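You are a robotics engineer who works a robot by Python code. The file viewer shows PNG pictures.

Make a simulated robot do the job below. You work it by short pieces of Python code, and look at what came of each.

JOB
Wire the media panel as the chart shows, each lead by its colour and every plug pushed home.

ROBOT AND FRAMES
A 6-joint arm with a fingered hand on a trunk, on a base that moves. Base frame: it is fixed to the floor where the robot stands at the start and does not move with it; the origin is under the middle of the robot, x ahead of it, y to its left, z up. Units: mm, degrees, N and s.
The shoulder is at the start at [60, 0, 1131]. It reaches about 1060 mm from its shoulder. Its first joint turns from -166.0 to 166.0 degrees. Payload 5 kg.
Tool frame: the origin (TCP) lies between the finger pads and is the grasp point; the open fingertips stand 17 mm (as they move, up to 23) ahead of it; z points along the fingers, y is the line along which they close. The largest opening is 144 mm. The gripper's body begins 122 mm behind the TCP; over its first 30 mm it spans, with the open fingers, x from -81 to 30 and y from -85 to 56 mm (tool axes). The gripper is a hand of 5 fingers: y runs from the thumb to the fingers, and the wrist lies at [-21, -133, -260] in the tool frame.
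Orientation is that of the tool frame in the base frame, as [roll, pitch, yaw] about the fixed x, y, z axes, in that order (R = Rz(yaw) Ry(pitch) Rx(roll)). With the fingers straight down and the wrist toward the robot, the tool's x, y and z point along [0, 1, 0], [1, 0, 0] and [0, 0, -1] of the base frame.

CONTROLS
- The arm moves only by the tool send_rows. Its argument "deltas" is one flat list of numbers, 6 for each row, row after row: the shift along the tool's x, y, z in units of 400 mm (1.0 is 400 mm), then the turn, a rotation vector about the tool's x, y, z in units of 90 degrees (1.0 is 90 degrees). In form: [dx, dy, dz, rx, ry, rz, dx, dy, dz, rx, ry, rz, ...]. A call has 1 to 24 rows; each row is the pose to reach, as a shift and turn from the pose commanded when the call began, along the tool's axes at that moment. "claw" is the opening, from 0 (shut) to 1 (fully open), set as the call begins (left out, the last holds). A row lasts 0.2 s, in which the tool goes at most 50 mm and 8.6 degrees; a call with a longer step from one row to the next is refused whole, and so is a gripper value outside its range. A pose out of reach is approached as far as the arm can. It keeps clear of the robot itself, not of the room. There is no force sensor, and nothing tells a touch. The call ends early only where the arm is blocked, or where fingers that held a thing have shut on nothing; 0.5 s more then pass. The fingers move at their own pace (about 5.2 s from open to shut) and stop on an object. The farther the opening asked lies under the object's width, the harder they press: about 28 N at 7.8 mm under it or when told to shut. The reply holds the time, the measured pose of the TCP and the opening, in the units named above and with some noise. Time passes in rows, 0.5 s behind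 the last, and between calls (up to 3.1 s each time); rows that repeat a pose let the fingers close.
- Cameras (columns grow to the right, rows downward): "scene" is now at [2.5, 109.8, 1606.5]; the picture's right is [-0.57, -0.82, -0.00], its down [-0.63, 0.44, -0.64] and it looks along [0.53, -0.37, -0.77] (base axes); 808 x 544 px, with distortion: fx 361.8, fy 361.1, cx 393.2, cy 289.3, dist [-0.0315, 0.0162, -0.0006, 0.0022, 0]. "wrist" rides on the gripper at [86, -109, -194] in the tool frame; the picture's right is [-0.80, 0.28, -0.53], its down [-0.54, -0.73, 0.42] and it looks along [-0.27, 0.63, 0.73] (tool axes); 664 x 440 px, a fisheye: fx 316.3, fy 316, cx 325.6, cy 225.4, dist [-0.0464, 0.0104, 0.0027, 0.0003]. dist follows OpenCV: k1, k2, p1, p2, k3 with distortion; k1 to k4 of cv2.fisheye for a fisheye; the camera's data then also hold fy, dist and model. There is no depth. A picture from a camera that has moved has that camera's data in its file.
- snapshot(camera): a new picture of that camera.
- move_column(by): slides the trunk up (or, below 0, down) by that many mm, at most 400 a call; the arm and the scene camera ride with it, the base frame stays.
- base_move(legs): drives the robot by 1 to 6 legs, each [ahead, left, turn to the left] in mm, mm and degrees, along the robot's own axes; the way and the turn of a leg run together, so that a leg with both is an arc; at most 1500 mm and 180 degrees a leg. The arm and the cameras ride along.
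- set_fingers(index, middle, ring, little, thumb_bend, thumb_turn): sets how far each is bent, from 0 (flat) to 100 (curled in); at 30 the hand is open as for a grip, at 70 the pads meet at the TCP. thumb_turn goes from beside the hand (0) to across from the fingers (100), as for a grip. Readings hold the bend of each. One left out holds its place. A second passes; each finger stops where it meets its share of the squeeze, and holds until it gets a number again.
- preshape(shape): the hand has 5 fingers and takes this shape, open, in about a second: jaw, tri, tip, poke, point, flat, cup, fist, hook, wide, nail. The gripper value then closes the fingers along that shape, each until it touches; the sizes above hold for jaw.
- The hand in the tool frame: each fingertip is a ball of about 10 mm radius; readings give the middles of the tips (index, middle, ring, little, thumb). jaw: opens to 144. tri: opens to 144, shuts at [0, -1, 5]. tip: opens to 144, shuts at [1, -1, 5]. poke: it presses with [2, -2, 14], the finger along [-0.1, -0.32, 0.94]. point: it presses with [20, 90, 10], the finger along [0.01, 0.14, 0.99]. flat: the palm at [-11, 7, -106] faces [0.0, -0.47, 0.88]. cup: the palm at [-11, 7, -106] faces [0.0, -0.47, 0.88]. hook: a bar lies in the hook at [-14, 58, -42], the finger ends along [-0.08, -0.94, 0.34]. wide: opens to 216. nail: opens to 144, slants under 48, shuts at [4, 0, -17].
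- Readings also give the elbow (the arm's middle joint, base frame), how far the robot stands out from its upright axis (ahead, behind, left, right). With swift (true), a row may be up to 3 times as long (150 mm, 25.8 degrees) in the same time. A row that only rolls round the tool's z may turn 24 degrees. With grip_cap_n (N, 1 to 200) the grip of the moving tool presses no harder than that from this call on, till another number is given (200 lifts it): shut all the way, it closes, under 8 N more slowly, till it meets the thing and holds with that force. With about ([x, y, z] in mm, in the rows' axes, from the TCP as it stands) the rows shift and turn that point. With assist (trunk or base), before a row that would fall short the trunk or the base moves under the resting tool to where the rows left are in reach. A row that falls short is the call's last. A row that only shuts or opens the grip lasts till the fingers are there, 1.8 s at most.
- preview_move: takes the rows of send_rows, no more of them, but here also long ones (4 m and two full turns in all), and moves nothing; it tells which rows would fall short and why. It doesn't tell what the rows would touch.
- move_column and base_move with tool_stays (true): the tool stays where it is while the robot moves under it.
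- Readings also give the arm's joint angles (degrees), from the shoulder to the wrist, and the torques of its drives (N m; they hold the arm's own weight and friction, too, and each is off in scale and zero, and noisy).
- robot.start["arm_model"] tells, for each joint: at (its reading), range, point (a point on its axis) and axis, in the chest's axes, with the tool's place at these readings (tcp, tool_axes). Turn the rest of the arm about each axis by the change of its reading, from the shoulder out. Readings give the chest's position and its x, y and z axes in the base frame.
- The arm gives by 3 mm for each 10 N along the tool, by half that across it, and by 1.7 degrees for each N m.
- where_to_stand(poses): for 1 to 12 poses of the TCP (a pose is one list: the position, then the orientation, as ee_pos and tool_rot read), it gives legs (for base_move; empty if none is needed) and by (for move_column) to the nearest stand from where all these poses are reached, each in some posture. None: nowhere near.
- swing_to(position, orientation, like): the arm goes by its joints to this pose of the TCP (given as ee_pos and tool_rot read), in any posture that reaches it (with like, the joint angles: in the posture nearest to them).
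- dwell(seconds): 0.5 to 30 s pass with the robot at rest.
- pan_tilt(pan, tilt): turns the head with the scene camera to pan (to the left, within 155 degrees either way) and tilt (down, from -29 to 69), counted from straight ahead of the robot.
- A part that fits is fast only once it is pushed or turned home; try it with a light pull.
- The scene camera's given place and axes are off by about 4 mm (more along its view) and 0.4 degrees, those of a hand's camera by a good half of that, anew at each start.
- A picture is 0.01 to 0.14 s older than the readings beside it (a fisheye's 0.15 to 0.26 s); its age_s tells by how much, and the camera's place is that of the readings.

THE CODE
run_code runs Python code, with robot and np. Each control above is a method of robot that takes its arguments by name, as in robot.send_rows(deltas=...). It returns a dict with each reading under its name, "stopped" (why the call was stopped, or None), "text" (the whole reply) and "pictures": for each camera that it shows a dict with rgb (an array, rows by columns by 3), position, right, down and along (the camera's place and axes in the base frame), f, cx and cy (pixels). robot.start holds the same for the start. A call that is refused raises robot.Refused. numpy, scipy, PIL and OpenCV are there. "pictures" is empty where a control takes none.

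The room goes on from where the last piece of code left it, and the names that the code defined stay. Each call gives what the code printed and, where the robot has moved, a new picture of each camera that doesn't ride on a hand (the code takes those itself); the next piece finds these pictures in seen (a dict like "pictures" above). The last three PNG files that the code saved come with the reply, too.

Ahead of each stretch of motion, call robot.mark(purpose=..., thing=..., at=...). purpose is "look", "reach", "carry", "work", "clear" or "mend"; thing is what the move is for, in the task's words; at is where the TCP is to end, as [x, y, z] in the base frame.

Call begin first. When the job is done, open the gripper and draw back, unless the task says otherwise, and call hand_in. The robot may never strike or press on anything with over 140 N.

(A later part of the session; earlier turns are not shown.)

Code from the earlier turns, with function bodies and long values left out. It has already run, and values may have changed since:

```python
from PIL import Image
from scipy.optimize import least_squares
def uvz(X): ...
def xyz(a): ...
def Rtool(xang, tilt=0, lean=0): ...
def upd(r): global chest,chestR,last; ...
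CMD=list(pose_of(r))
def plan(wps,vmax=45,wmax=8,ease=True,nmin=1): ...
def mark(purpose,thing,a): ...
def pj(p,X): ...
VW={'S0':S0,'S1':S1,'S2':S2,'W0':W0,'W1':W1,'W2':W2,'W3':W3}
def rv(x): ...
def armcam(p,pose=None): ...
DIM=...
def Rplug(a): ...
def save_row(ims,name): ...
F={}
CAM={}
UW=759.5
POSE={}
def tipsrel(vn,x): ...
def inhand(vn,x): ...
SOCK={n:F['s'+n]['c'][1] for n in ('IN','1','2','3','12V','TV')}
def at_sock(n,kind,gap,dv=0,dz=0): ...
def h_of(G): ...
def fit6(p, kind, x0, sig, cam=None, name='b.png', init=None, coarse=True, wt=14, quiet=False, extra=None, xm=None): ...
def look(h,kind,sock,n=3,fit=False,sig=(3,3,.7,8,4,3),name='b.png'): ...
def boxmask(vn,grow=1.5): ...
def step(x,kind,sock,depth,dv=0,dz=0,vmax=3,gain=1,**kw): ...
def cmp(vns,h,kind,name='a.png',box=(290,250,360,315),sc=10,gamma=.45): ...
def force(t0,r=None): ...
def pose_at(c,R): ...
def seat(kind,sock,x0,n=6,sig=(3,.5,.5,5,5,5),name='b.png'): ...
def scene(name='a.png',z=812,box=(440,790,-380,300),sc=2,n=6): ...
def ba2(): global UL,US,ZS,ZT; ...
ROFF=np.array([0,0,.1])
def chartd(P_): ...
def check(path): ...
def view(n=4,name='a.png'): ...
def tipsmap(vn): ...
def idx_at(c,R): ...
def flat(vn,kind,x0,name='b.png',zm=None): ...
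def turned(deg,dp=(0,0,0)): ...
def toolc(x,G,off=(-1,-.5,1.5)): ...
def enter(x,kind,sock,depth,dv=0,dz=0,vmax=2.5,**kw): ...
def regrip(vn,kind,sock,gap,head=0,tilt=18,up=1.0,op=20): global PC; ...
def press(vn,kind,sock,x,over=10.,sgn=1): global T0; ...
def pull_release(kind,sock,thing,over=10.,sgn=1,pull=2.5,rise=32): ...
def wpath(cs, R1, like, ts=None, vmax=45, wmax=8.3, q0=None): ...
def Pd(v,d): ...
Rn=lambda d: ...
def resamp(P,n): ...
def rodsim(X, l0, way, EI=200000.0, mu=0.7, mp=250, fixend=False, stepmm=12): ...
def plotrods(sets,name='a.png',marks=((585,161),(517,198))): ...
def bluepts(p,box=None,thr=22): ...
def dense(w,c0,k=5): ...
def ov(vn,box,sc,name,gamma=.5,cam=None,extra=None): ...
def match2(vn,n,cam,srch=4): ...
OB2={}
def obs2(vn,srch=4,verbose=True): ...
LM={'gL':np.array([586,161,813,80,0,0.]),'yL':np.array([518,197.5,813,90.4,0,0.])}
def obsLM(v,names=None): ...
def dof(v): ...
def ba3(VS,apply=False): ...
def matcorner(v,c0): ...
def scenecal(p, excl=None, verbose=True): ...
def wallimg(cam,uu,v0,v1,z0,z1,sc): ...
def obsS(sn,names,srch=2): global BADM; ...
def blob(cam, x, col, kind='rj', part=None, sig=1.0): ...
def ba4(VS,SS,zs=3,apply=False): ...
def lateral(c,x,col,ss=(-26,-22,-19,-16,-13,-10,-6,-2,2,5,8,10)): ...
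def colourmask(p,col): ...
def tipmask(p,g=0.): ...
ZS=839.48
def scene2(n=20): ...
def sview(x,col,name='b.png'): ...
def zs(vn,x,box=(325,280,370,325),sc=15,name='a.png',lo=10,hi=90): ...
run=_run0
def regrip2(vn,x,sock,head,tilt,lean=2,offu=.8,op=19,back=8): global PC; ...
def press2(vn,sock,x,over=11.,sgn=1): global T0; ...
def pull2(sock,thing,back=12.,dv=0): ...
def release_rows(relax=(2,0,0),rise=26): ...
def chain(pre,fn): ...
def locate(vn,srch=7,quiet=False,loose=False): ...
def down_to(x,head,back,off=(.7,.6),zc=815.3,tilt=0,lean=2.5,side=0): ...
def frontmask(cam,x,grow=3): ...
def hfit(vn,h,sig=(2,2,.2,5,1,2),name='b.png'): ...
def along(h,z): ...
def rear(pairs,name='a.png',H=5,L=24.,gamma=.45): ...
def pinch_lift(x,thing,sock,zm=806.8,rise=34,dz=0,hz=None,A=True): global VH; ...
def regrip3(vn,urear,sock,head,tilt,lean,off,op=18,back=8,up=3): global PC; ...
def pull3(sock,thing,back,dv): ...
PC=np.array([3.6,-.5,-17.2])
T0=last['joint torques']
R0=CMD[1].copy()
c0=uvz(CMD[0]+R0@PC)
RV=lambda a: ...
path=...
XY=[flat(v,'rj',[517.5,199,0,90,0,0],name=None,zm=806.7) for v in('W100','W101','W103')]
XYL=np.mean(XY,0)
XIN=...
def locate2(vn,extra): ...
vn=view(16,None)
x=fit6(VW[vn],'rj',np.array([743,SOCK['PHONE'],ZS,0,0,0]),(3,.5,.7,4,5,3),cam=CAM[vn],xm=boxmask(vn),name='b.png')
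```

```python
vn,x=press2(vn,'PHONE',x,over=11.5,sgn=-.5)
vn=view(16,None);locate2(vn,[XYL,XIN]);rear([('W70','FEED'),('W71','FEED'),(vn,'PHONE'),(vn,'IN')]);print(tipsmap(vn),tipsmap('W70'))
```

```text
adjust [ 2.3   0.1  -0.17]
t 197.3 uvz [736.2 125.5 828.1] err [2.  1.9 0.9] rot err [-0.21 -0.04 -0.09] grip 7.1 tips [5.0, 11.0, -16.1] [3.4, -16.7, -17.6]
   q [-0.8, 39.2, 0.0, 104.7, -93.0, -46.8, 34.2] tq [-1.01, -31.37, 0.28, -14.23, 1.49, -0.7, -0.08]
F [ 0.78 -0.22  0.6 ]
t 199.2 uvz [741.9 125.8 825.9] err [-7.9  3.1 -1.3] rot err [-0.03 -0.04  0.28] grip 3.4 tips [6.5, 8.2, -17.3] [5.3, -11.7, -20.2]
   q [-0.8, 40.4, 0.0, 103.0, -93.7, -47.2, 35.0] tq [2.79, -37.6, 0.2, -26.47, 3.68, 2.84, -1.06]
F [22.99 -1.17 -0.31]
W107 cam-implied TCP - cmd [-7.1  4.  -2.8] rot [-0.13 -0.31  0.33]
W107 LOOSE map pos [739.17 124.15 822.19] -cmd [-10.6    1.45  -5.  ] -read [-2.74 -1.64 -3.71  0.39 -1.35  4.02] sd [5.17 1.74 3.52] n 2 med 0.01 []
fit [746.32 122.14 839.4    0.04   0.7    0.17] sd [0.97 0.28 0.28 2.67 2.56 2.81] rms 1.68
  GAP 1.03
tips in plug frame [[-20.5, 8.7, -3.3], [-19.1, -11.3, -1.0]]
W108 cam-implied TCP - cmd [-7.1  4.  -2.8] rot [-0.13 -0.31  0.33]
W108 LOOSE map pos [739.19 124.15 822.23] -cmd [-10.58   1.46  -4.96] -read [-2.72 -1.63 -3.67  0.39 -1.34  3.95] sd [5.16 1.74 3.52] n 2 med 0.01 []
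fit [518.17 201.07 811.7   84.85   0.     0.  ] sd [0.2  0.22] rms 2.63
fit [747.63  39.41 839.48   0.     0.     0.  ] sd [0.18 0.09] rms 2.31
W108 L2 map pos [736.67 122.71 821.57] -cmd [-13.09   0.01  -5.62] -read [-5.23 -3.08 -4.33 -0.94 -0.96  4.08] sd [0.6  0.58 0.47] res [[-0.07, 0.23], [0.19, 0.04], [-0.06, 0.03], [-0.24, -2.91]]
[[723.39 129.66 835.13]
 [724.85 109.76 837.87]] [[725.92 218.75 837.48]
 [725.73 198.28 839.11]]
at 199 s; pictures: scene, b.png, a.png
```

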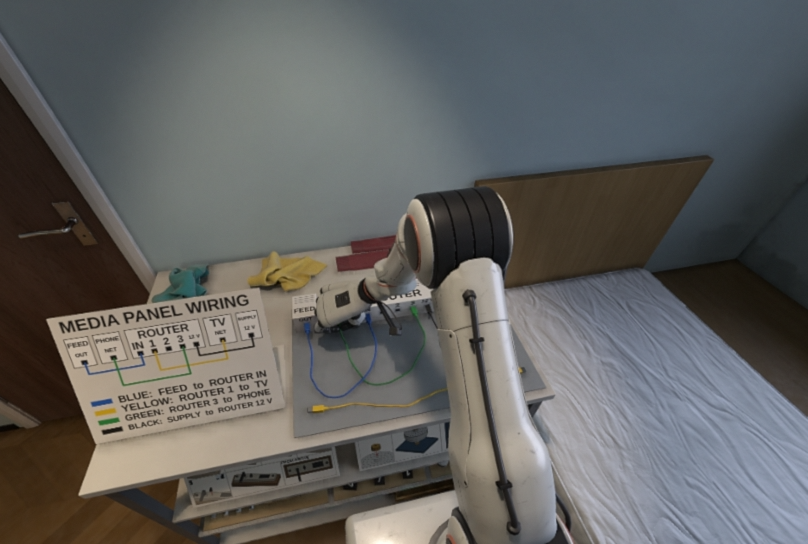

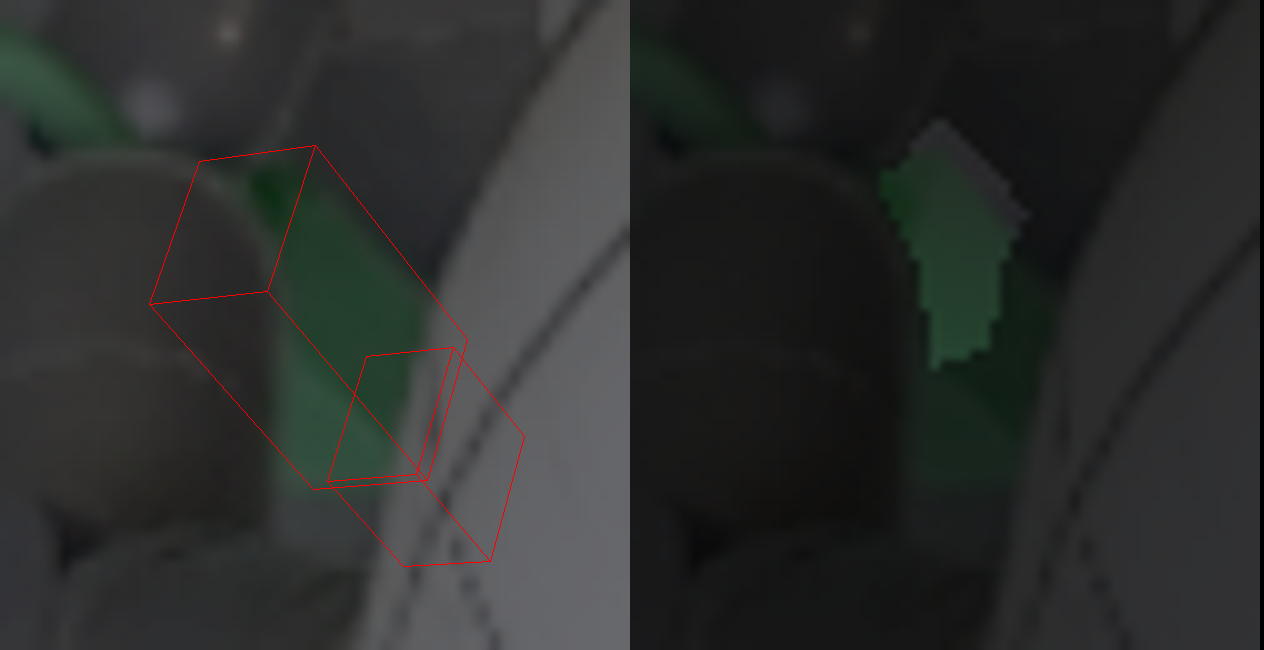

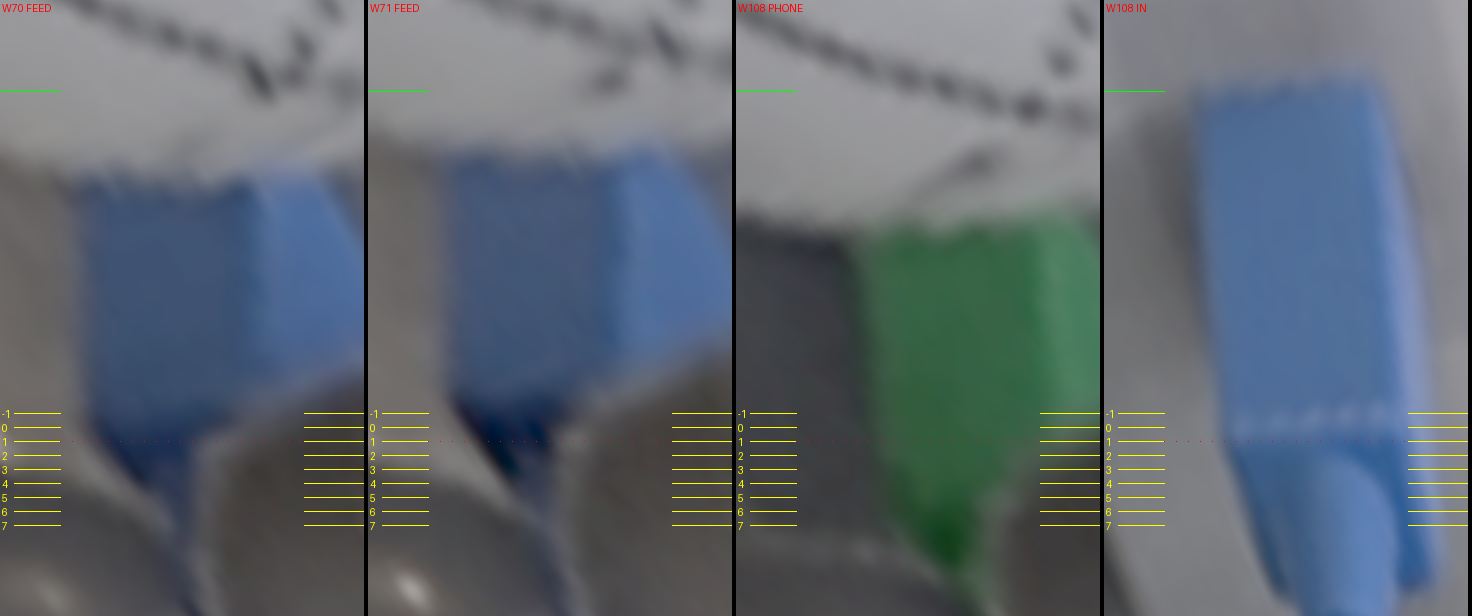

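```python
ims=[np.array(Image.fromarray((255*(VW[v]['rgb']/255.)**.7).astype(np.uint8)).crop((100,0,500,440)).resize((760,836),Image.BICUBIC)) for v in('W106','W108')];save_row(ims,'a.png')
print({k:v for k,v in OB2.items() if k[0] in('W106','W108')}); print(list(F),list(LM)); locate('W70',loose=True)
```

```text
{('W106', 'rvl'): (array([402.82, 430.72]), array([[7.02, 1.  ],
       [0.  , 2.84]]), np.float64(0.8458153901921572)), ('W106', 'pvr'): (array([414.51, 369.11]), array([[5.65, 0.76],
       [0.  , 1.67]]), np.float64(0.8034997960265212)), ('W106', 'wIN'): (array([352.86, 412.18]), array([[6.84, 0.26],
       [0.  , 8.98]]), np.float64(0.9715157888602204)), ('W108', 'rvl'): (array([398.67, 436.34]), array([[6.92, 0.83],
       [0.  , 2.25]]), np.float64(0.7711107599972529)), ('W108', 'wIN'): (array([347.98, 411.16]), array([[6.54, 0.31],
       [0.  , 8.81]]), np.float64(0.9659753106059347))}
['T', 'E', 'R2', 'rv', 'tvl', 'tvr', 'tT', 'tV', 'SU', 'PP', 'LY', 'svl', 'svr', 'R1', 'O', 'U', 'rvl', 'rB', 'sB', 'x_sock', 'sIN', 's1', 's2', 's3', 's12V', 'sTV', 'PH', 'ON', 'pE', 'pvl', 'pvr', 'fD', 'fvr', 'fFE', 'fvl', 'sFEED', 'sPHONE', 'wOUT', 'wNET', 'wIN', 'w1', 'w2', 'w3', 'w12', 'wNT'] ['gL', 'yL', 'mc']
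W70 LOOSE map pos [736.6  210.29 823.56] -cmd [-7.76  1.35 -3.61] -read [-2.27 -0.84 -0.44  0.01 -0.17  0.35] sd [0.53 0.12 0.42] n 5 med 0.02 []
at 199 s; pictures: a.png
```

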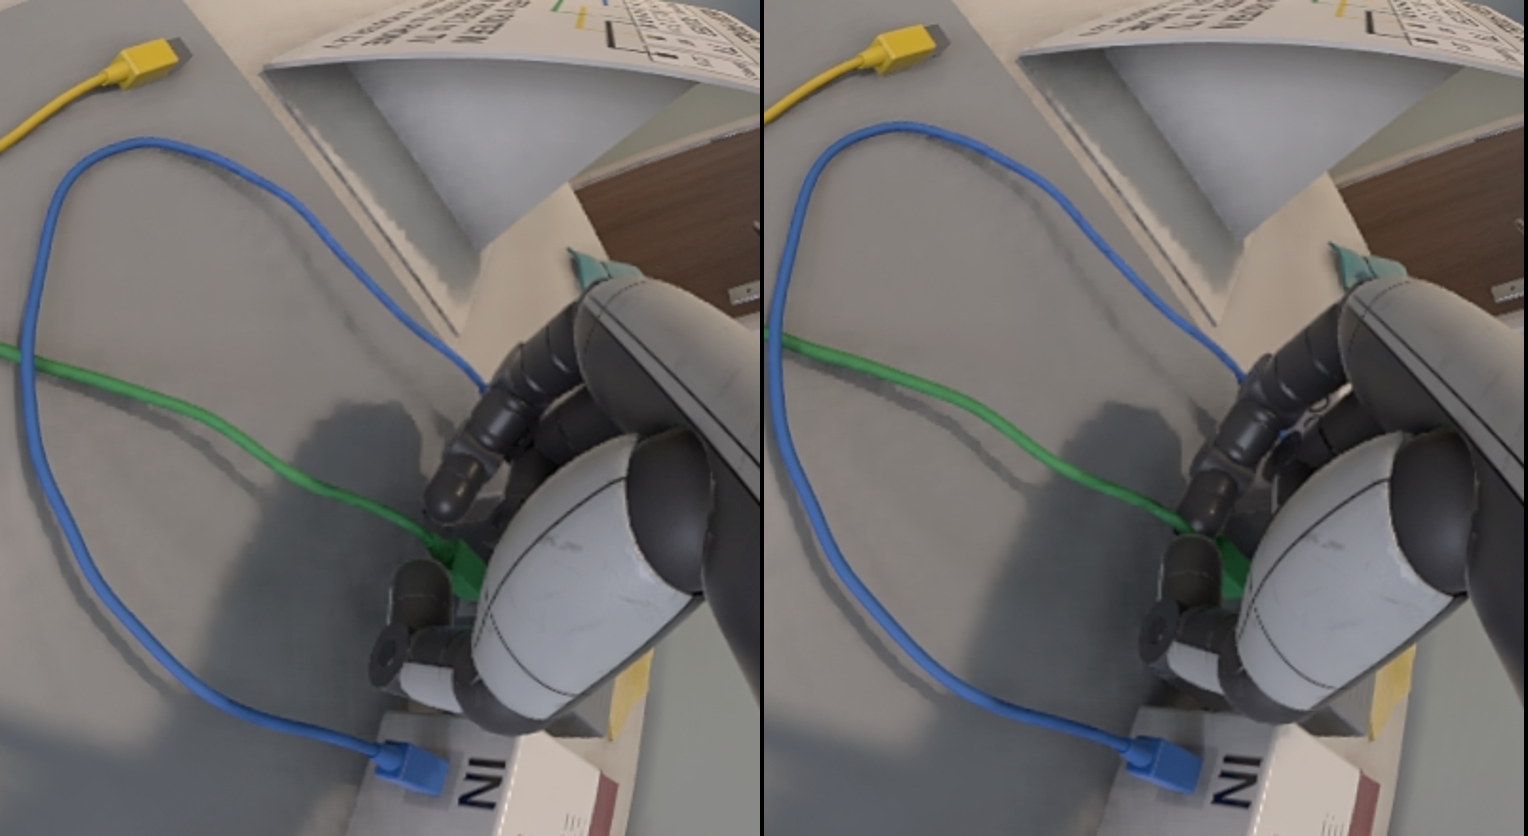

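```python
def relocate(vn,extra,drop=('rvl','pvr')):
    for n in drop: OB2.pop((vn,n),None)
    CAM[vn]=armcam(VW[vn],Pd(vn,np.r_[-1.5,-1.4,0,ROFF]));locate2(vn,extra);locate2(vn,extra)
relocate(vn,[XYL,XIN]);rear([('W70','FEED'),('W106','PHONE'),(vn,'PHONE'),(vn,'IN')]);print(tipsmap(vn),tipsmap('W70'))
zs(vn,at_sock('PHONE','rj',1-DIM['rj']['nl']),box=(315,268,365,328),sc=12,name='b.png',lo=5,hi=70)
```

```text
fit [518.61 203.11 811.7   84.85   0.     0.  ] sd [0.12 0.21] rms 2.46
fit [748.43  41.02 839.48   0.     0.     0.  ] sd [0.2  0.09] rms 1.96
W108 L2 map pos [737.25 123.68 825.56] -cmd [-12.51   0.98  -1.64] -read [-4.65 -2.1  -0.34 -0.16 -0.49  0.6 ] sd [0.73 0.3  0.81] res [[0.03, 0.01], [-0.01, 0.01], [-0.09, -0.08]]
fit [515.92 197.11 811.7   84.85   0.     0.  ] sd [0.11 0.19] rms 2.45
fit [745.72  40.33 839.48   0.     0.     0.  ] sd [0.2  0.09] rms 1.84
W108 L2 map pos [737.55 123.81 825.49] -cmd [-12.21   1.11  -1.7 ] -read [-4.35 -1.98 -0.41 -0.05 -0.44  0.66] sd [0.7  0.29 0.8 ] res [[0.02, 0.02], [-0.02, 0.01], [-0.06, -0.11]]
[[724.82 131.33 839.29]
 [725.12 111.33 841.7 ]] [[725.9  218.73 837.45]
 [725.72 198.26 839.08]]
at 199 s; pictures: a.png, b.png
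```

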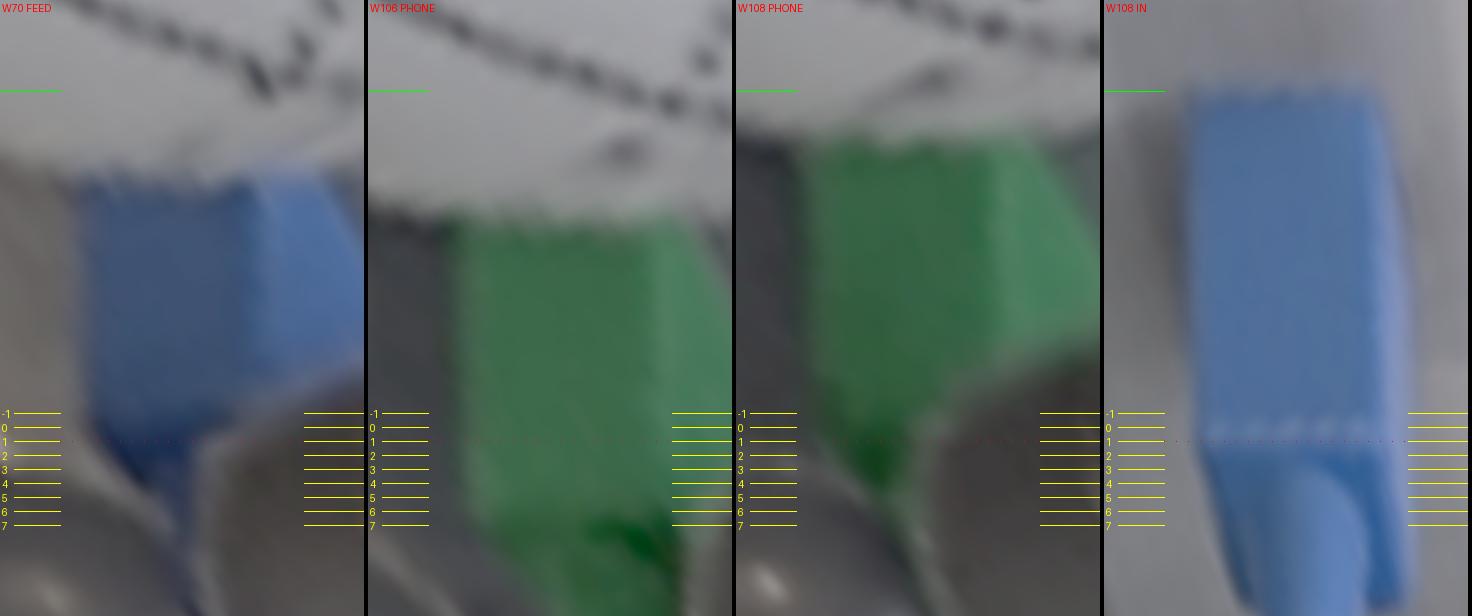

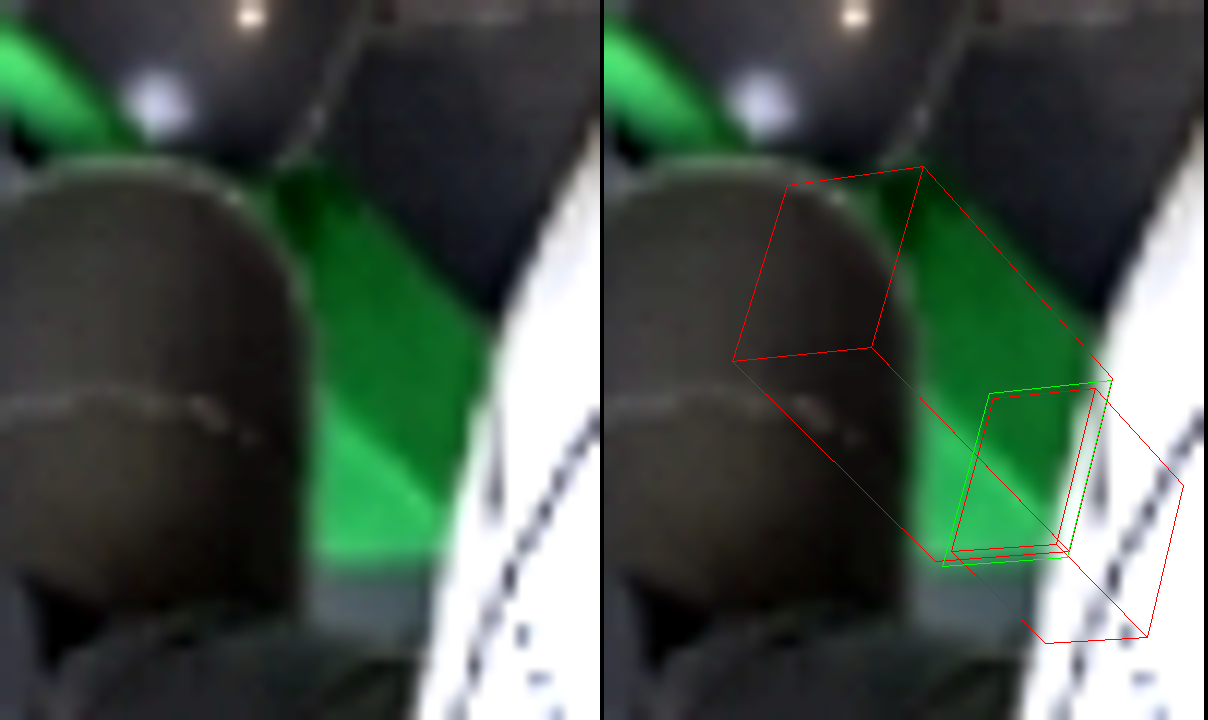

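```python
vn=pull3('PHONE','green lead, left plug in PHONE',14.5,.9)
relocate(vn,[XYL,XIN]);rear([('W71','FEED'),('W108','PHONE'),(vn,'PHONE'),(vn,'IN')]);print(tipsmap(vn))
zs(vn,at_sock('PHONE','rj',1-DIM['rj']['nl']),box=(315,268,365,328),sc=12,name='b.png',lo=5,hi=70)
```

```text
t 200.7 uvz [738.2 125.1 826.3] err [ 2.9  1.5 -0.9] rot err [ 0.16 -0.05 -0.04] grip 0.0 tips [5.1, 8.6, -15.7] [2.4, -12.5, -17.9]
   q [-0.8, 39.5, 0.0, 104.2, -93.2, -46.9, 34.6] tq [-2.17, -30.8, 0.24, -13.11, 1.05, -1.37, 0.11]
F [-2.41  0.74  1.4 ]
W109 cam-implied TCP - cmd [ 2.8  0.8 -1.8] rot [-0.1  -0.06 -0.02]
W109 LOOSE map pos [738.13 123.58 825.79] -cmd [ 2.86 -0.01 -1.4 ] -read [-0.08 -1.55 -0.51  0.1  -0.28  0.06] sd [4.55 1.36 3.25] n 2 med 0.0 []
fit [518.28 201.75 811.7   84.85   0.     0.  ] sd [0.11 0.21] rms 2.42
fit [746.07  41.15 839.48   0.     0.     0.  ] sd [0.2  0.09] rms 1.99
W109 L2 map pos [734.42 122.59 827.  ] -cmd [-0.84 -1.01 -0.19] -read [-3.79 -2.55  0.7  -0.32 -0.39  0.54] sd [0.79 0.3  0.77] res [[0.04, 0.0], [-0.01, 0.01], [-0.13, -0.03]]
fit [515.91 197.27 811.7   84.85   0.     0.  ] sd [0.1  0.19] rms 2.41
fit [745.7   40.35 839.48   0.     0.     0.  ] sd [0.2  0.09] rms 1.82
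W109 L2 map pos [734.8  122.75 826.93] -cmd [-0.47 -0.85 -0.27] -read [-3.41 -2.39  0.63 -0.14 -0.34  0.65] sd [0.73 0.28 0.75] res [[0.03, 0.01], [-0.01, 0.0], [-0.08, -0.08]]
[[724.04 130.77 839.82]
 [725.88 109.59 842.08]]
at 201 s; pictures: scene, a.png, b.png
```

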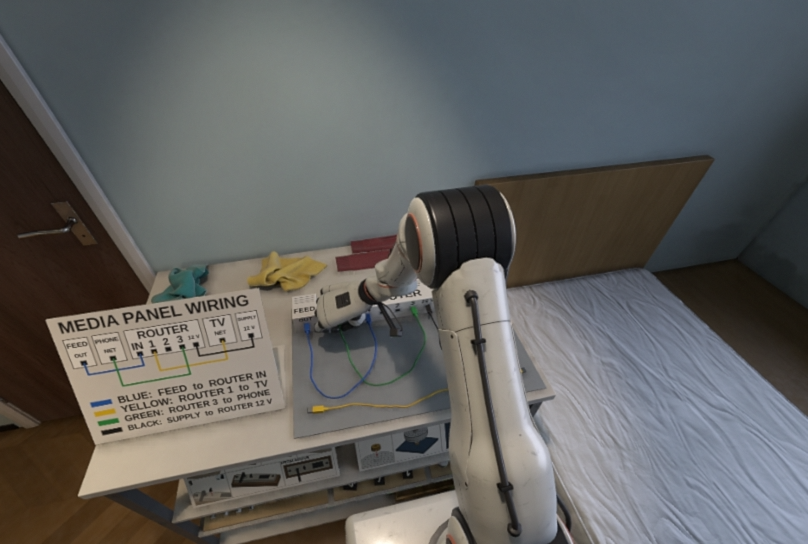

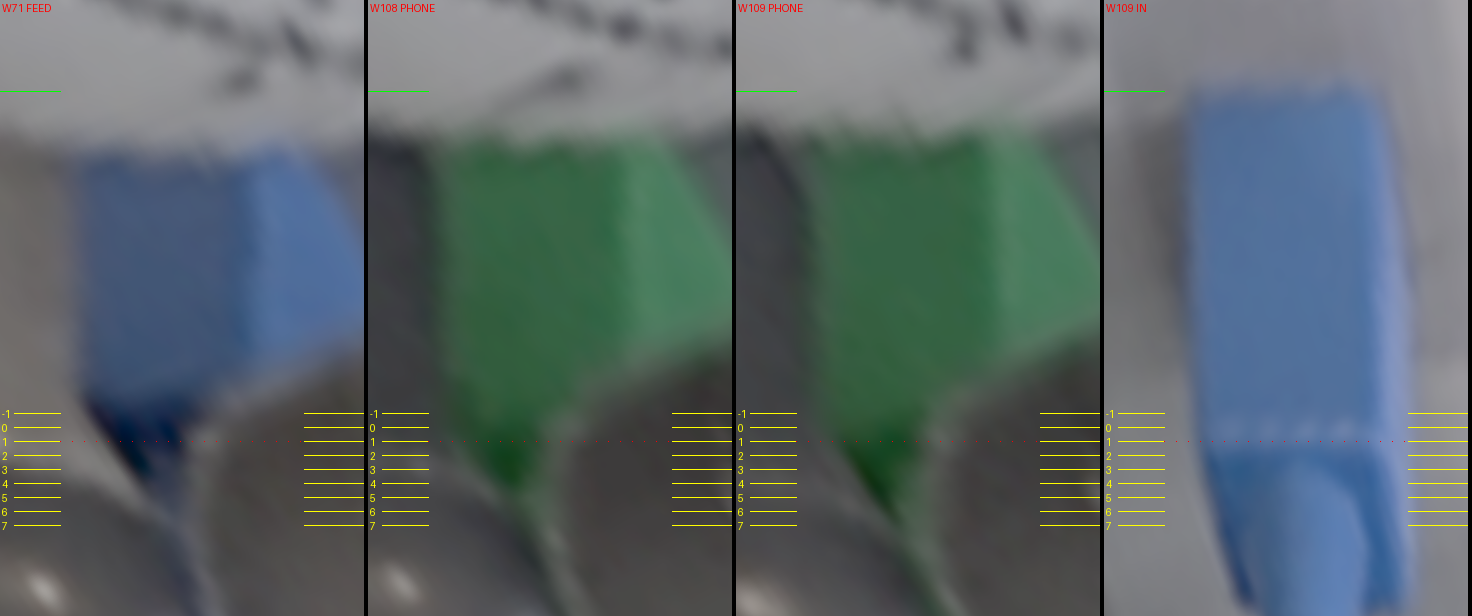

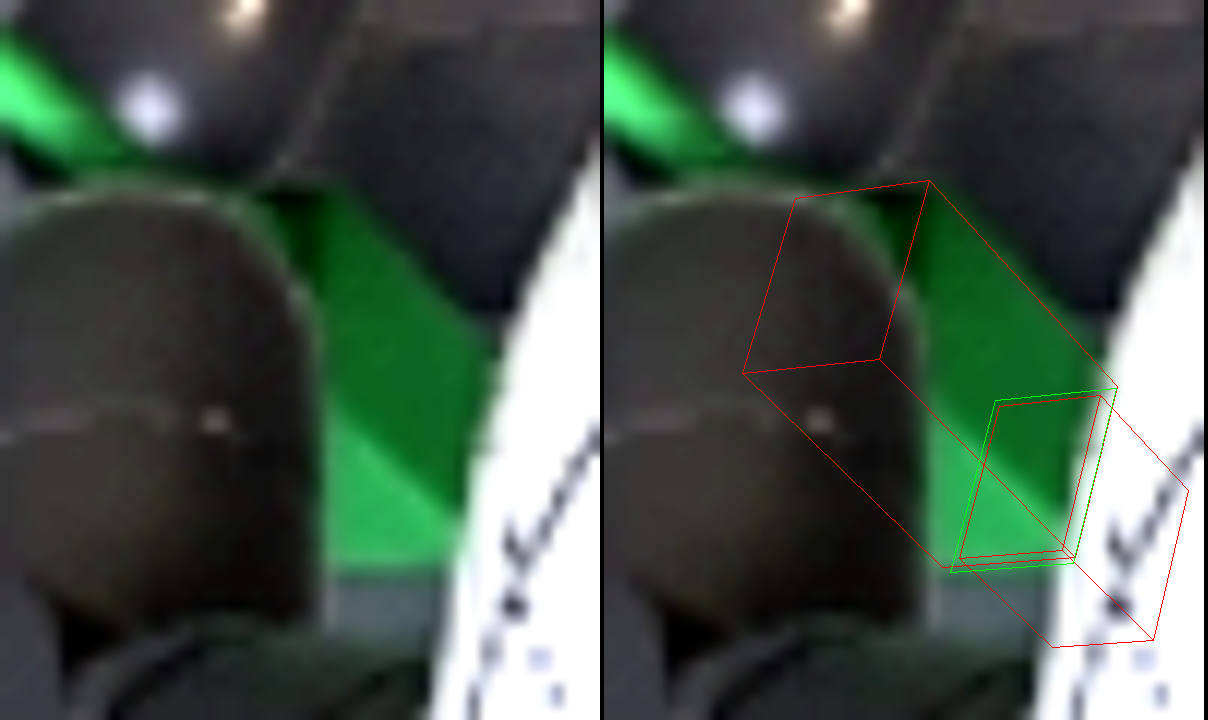

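```python
print(DIM)
PC=np.array([3.6,-.5,-17.2])
xy=XYL.copy();Rh=Rtool(267,-8,2.5);Rp=Rplug([xy[3],0,0]);ch=np.array([xy[0]-.7,xy[1]-.6,842])-7*Rp[:,0]
pre=release_rows((1,0,0));mid=pose_at((640,150,885),Rtool(215,-16,2.5))
path=pre+chain(pre,lambda:plan([mid,pose_at(ch+[4,-2,14],Rh),pose_at(ch,Rh)],vmax=40));print(check(path))
print(check(path+[pose_at(ch-[0,0,27],Rh)]))
print(np.round([uvz(p+R@PC) for p,R in path]))
c=scene('a.png')
for k in('W55','W56','W59','W96','W97','W98'):
    c_,R_=VW[k]['cmd'];print(k,uvz(c_+R_@PC),uvz(POSE[k][0]+POSE[k][1]@PC))
```

```text
{'k': {'L': 24.0, 'W': 12.0, 'H': 12.0, 'nl': 9.5, 'nw': 5.5, 'nh': 5.5, 'bl': 10.5, 'br': 3.6}, 'rj': {'L': 24.3, 'W': 13.0, 'H': 10.0, 'nl': 12.5, 'nw': 11.7, 'nh': 7.8, 'bl': 11, 'br': 4.1}}
rows 19 end q [ -21.   42.    0.   97. -131.  -91.   36.] err 0.0 max dq 5.9 min |q6| 47 chart clearance arm/cam/hand [59. 84. 37.]
7.85585814420367e-12
rows 20 end q [ -21.   45.    0.   97. -132.  -88.   34.] err 0.0 max dq 5.9 min |q6| 47 chart clearance arm/cam/hand [53. 79. 37.]
7.85585814420367e-12
[[726. 123. 842.]
 [726. 123. 842.]
 [725. 123. 845.]
 [722. 123. 854.]
 [718. 123. 868.]
 [712. 125. 870.]
 [699. 130. 875.]
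 [683. 135. 879.]
 [667. 141. 883.]
 [651. 147. 885.]
 [634. 152. 885.]
 [616. 157. 884.]
 [597. 162. 883.]
 [579. 168. 880.]
 [560. 173. 876.]
 [543. 178. 870.]
 [529. 183. 863.]
 [519. 188. 856.]
 [515. 190. 842.]]
W55 [668. 166. 845.] [669.77 165.26 844.69]
W56 [666.17 169.13 814.35] [667.15 167.42 821.84]
W59 [665.05 167.24 814.35] [667.25 167.63 815.89]
W96 [582. 146. 843.] [583.58 147.87 842.21]
W97 [581.27 147.58 814.6 ] [585.52 147.04 817.65]
W98 [580.47 147.88 815.6 ] [584.43 146.65 816.1 ]
at 201 s; pictures: a.png
```

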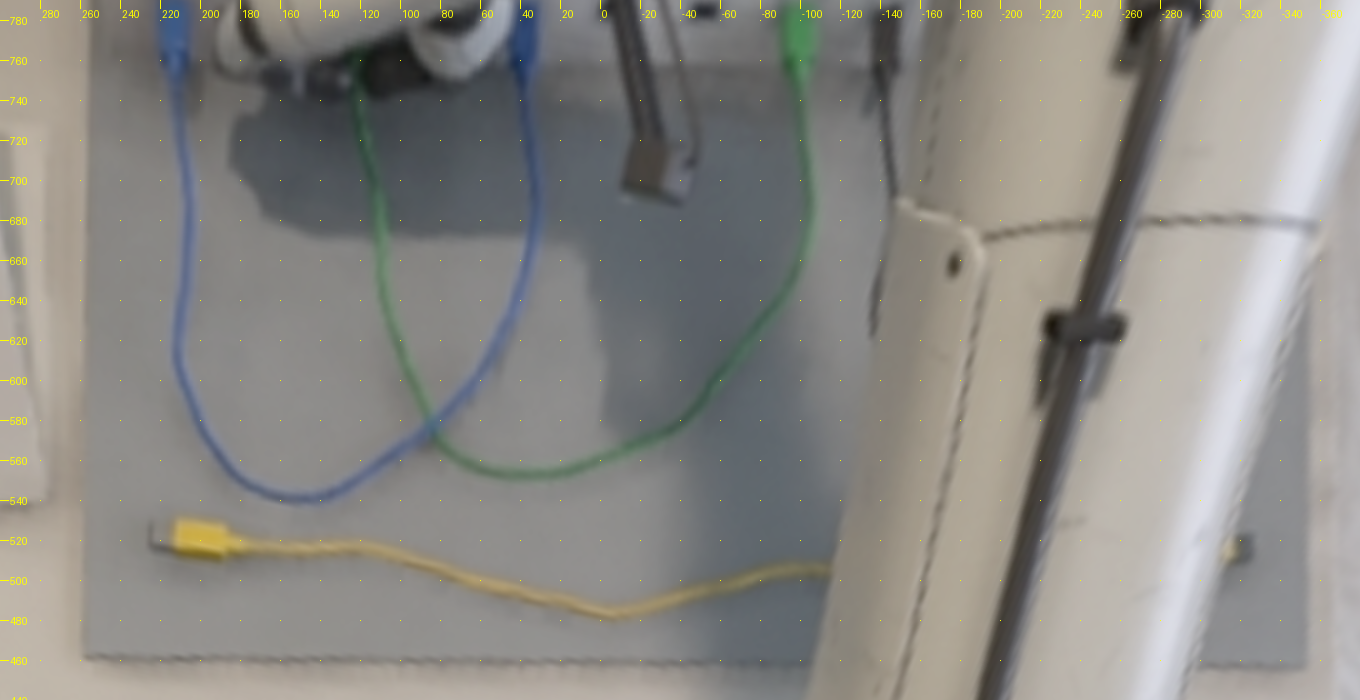

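```python
ch=np.array([515.5,190.5,842.])
path=pre+chain(pre,lambda:plan([mid,pose_at(ch+[4,-2,14],Rh),pose_at(ch,Rh)],vmax=40));assert check(path)<1
mark('clear','green lead, left plug in PHONE',pre[-1][0]);run(path[:5],claw=23/144,quiet=True)
mark('reach','yellow lead, left plug',pose_at(ch-[0,0,27],Rh)[0]);run(path[5:],hold=2)
T0=last['joint torques'];vn=view(8,'a.png');x=flat(vn,'rj',[518,198,0,85,0,0],zm=806.7)
```

```text
rows 19 end q [ -21.   42.    0.   97. -131.  -91.   36.] err 0.0 max dq 5.9 min |q6| 47 chart clearance arm/cam/hand [58. 83. 37.]
t 206.2 uvz [516.1 195.8 824.9] err [ 1.5 -0.7 -0.6] rot err [-0.39 -0.    0.15] grip 23.4 tips [3.9, 22.2, -15.5] [2.8, -22.1, -16.7]
   q [-20.6, 42.6, 0.0, 96.4, -131.4, -92.0, 36.8] tq [-0.83, -29.67, 0.11, -10.93, 0.7, -1.31, -0.03]
W110 cam-implied TCP - cmd [ 2.  -0.3  0. ] rot [-0.17 -0.1   0.35]
W110 no map features
fit [518.8  199.92 811.7   83.61   0.     0.  ] sd [0.32 0.21 1.35] rms 2.18
tips in plug frame [[-12.6, 22.7, 29.0], [-8.8, -21.4, 28.4]]
at 206 s; pictures: scene, a.png, b.png
```

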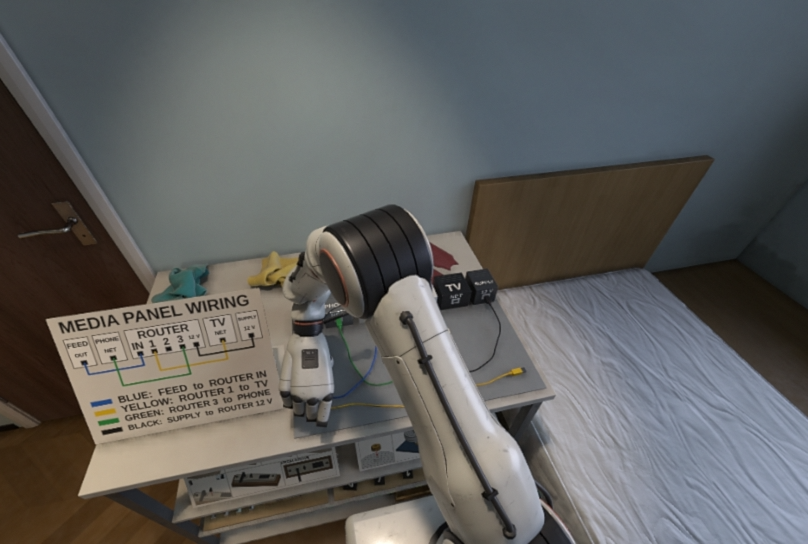

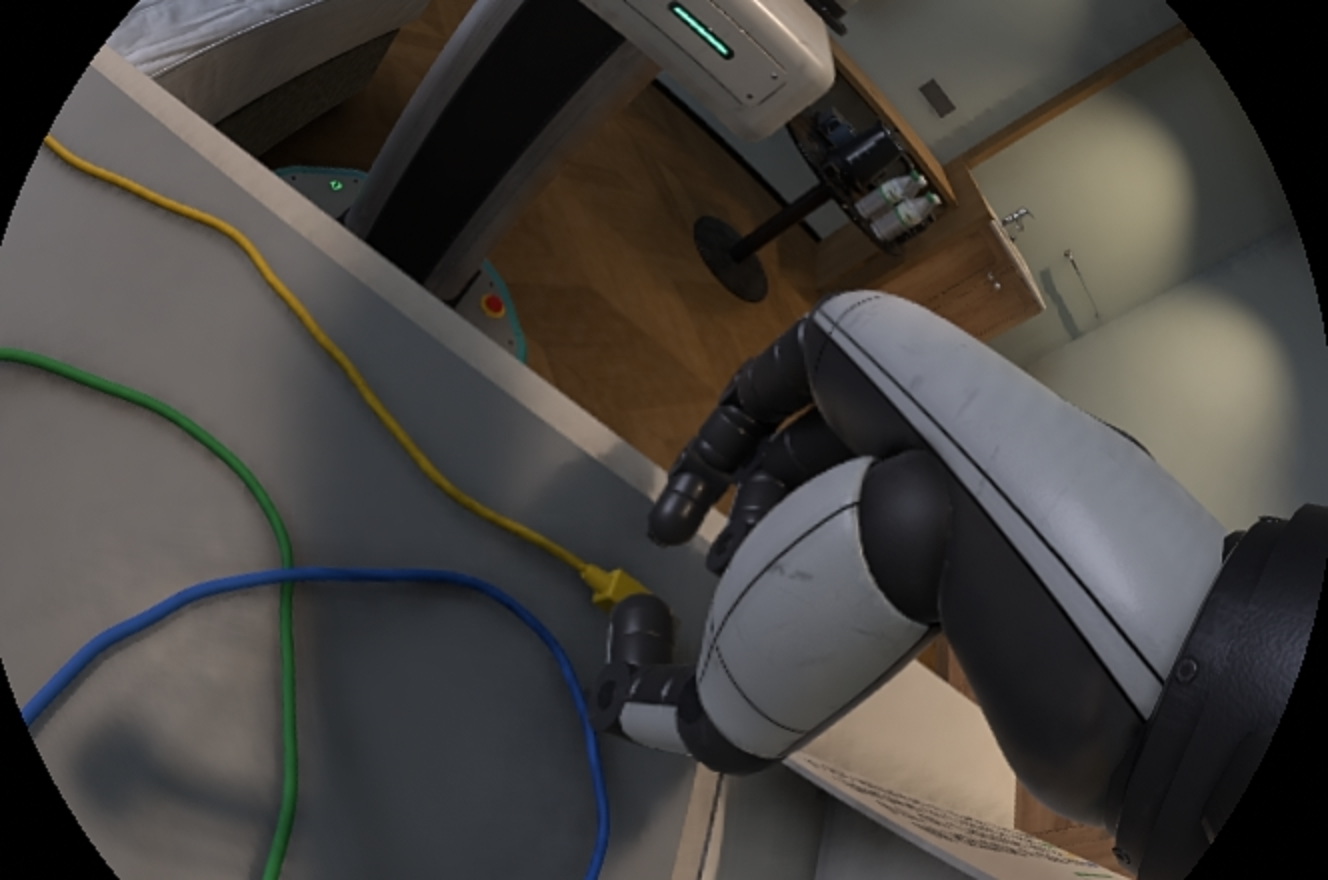

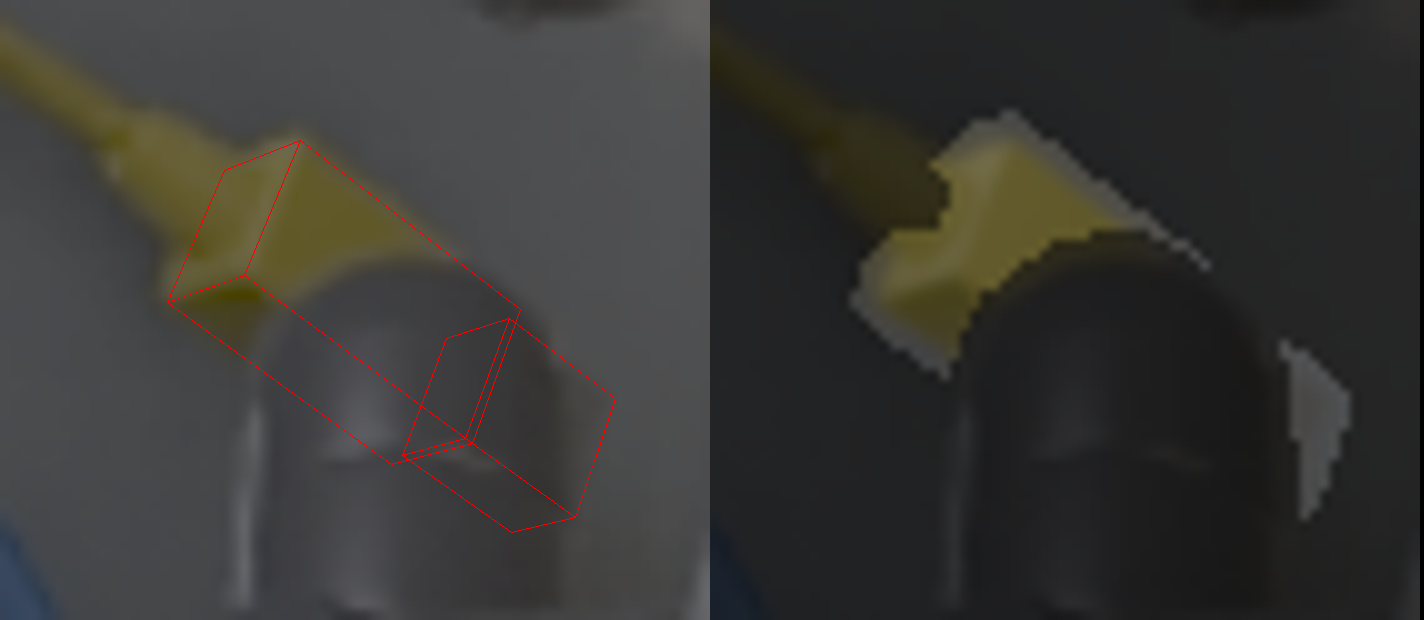

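```python
flat('W96','rj',[587,153.6,0,70,0,0],zm=806.7,name=None)
Rh=Rtool(266.3,-8,2.5);cd=np.array([515.9,193.7,815.0])
path=plan([pose_at(cd+[0,0,15],Rh),pose_at(cd,Rh)],vmax=11,wmax=4);assert check(path)<1
run(path,hold=2);print('F',force(T0))
vn=view(8,'a.png');x=flat(vn,'rj',x,zm=806.7);print(h_of(inhand(vn,x)))
x97=flat('W97','rj',[587,153.6,0,70,0,0],zm=806.7,name=None);print(h_of(inhand('W97',x97)))
```

```text
fit [584.62 155.13 811.7   75.24   0.     0.  ] sd [0.34 0.29 1.52] rms 1.61
tips in plug frame [[-8.2, 21.5, 30.0], [-6.7, -23.1, 29.1]]
rows 3 end q [ -21.   45.    0.   96. -132.  -89.   35.] err 0.0 max dq 1.4 min |q6| 89 chart clearance arm/cam/hand [50. 77. 44.]
t 207.2 uvz [517.5 201.7 800.3] err [2.5 2.  1.8] rot err [-0.19  0.09  0.36] grip 24.5 tips [3.5, 22.0, -15.8] [2.9, -22.9, -18.0]
   q [-20.8, 45.6, 0.0, 95.4, -131.8, -89.5, 35.7] tq [-1.01, -26.33, 0.3, -9.07, -0.23, -0.66, -0.05]
F [-0.28 -1.11 -8.78]
W111 cam-implied TCP - cmd [3.3 0.4 1.6] rot [-0.25  0.02  0.45]
W111 no map features
fit [520.14 201.4  811.7   83.14   0.     0.  ] sd [0.13 0.15 0.58] rms 2.48
tips in plug frame [[-7.9, 22.9, 4.8], [-4.7, -22.0, 5.0]]
[ -2.34   1.54  11.27 176.36  -7.63  -3.07]
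fit [585.4  154.53 811.7   70.92   0.     0.  ] sd [0.17 0.23 0.85] rms 1.59
tips in plug frame [[-9.3, 19.7, 5.3], [-4.4, -23.8, 6.0]]
[ -2.79  -1.22  10.28 175.09  -7.28  -2.91]
at 207 s; pictures: scene, a.png, b.png
```

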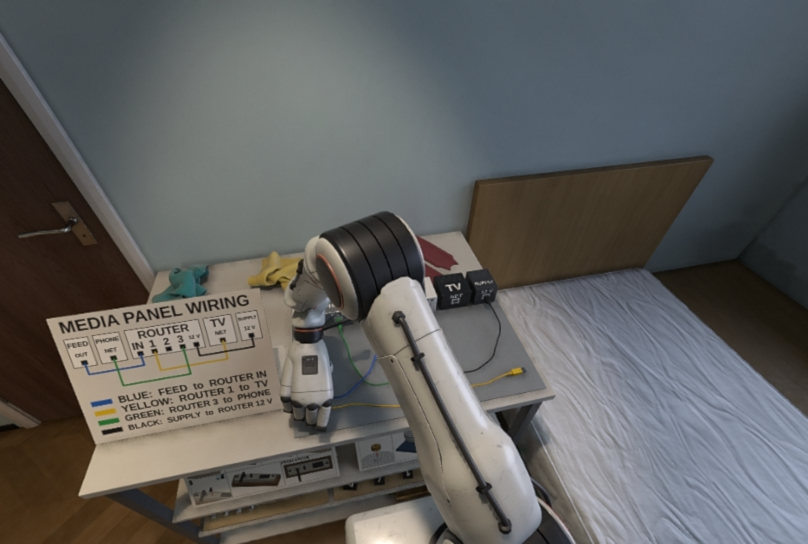

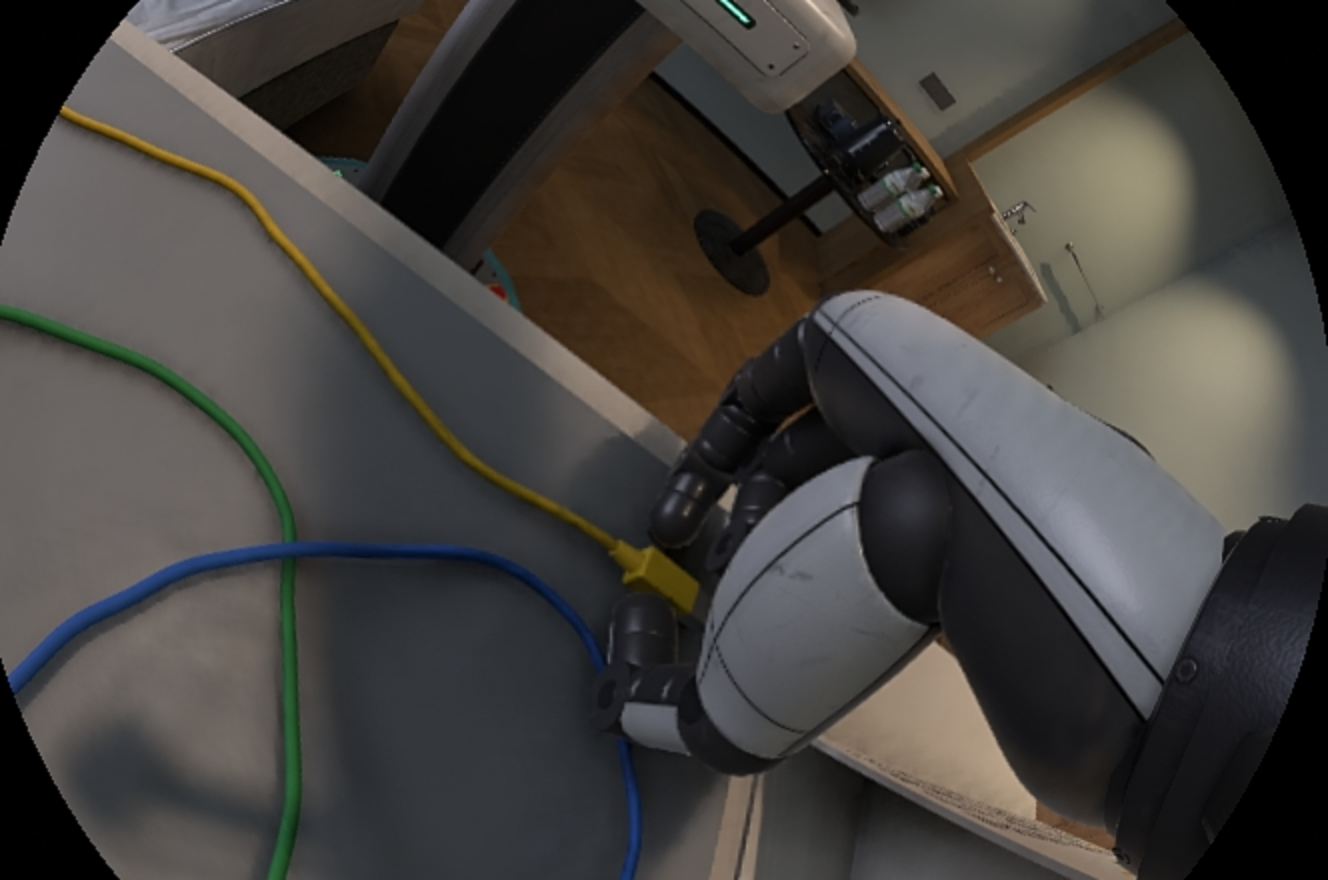

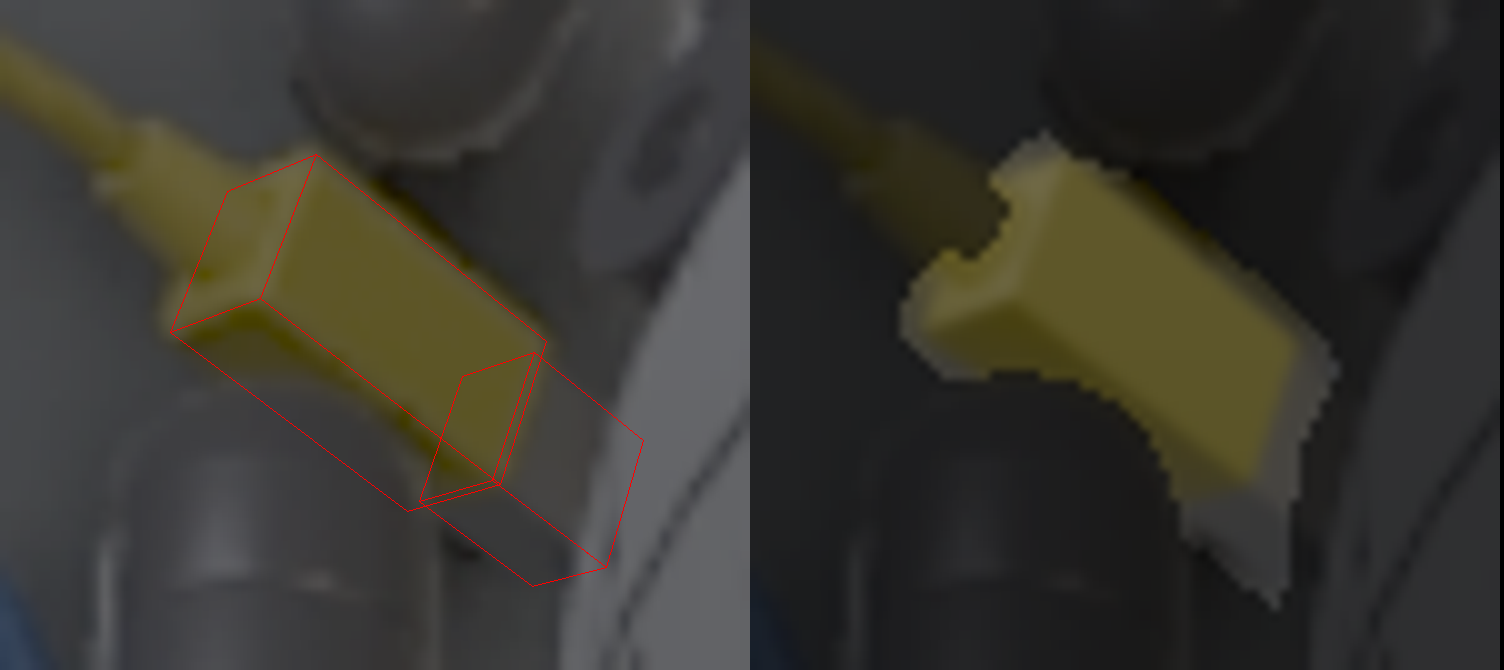

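```python
run([(CMD[0]+[0,0,.5],CMD[1])],claw=0,grip_cap_n=5,hold=2);print('F',force(T0))
v0=view(8,None);x=flat(v0,'rj',x,zm=806.7,name=None);h0=h_of(inhand(v0,x));print('h0',h0)
h0=hfit(v0,along(h0,11.9),(2,2,.02,5,.1,.1),None);cmp(['W98',v0],h0,'rj',name='c.png',box=(290,250,365,315),sc=9)
```

```text
t 209.1 uvz [518.2 199.9 799.9] err [3.1 0.2 0.9] rot err [-0.39  0.    0.35] grip 11.6 tips [5.0, 14.1, -17.4] [2.6, -16.3, -18.9]
   q [-20.9, 45.7, 0.0, 95.4, -131.9, -89.3, 35.6] tq [-1.33, -27.39, 0.02, -10.12, 0.3, -0.69, -0.18]
F [ 0.19  0.37 -6.25]
W112 cam-implied TCP - cmd [2.2 0.6 1.9] rot [-0.25  0.02  0.54]
W112 no map features
fit [520.03 200.41 811.7   85.15   0.     0.  ] sd [0.19 0.18 1.02] rms 2.38
tips in plug frame [[-9.2, 14.4, 5.4], [-6.2, -16.0, 5.9]]
h0 [ -3.11   0.76  11.53 178.4   -7.54  -2.69]
fit [ -2.9    1.02  11.9  179.18  -7.54  -2.69] sd [0.16 0.18 0.02 0.95 0.1  0.1 ] rms 2.37
at 209 s; pictures: scene, c.png
```

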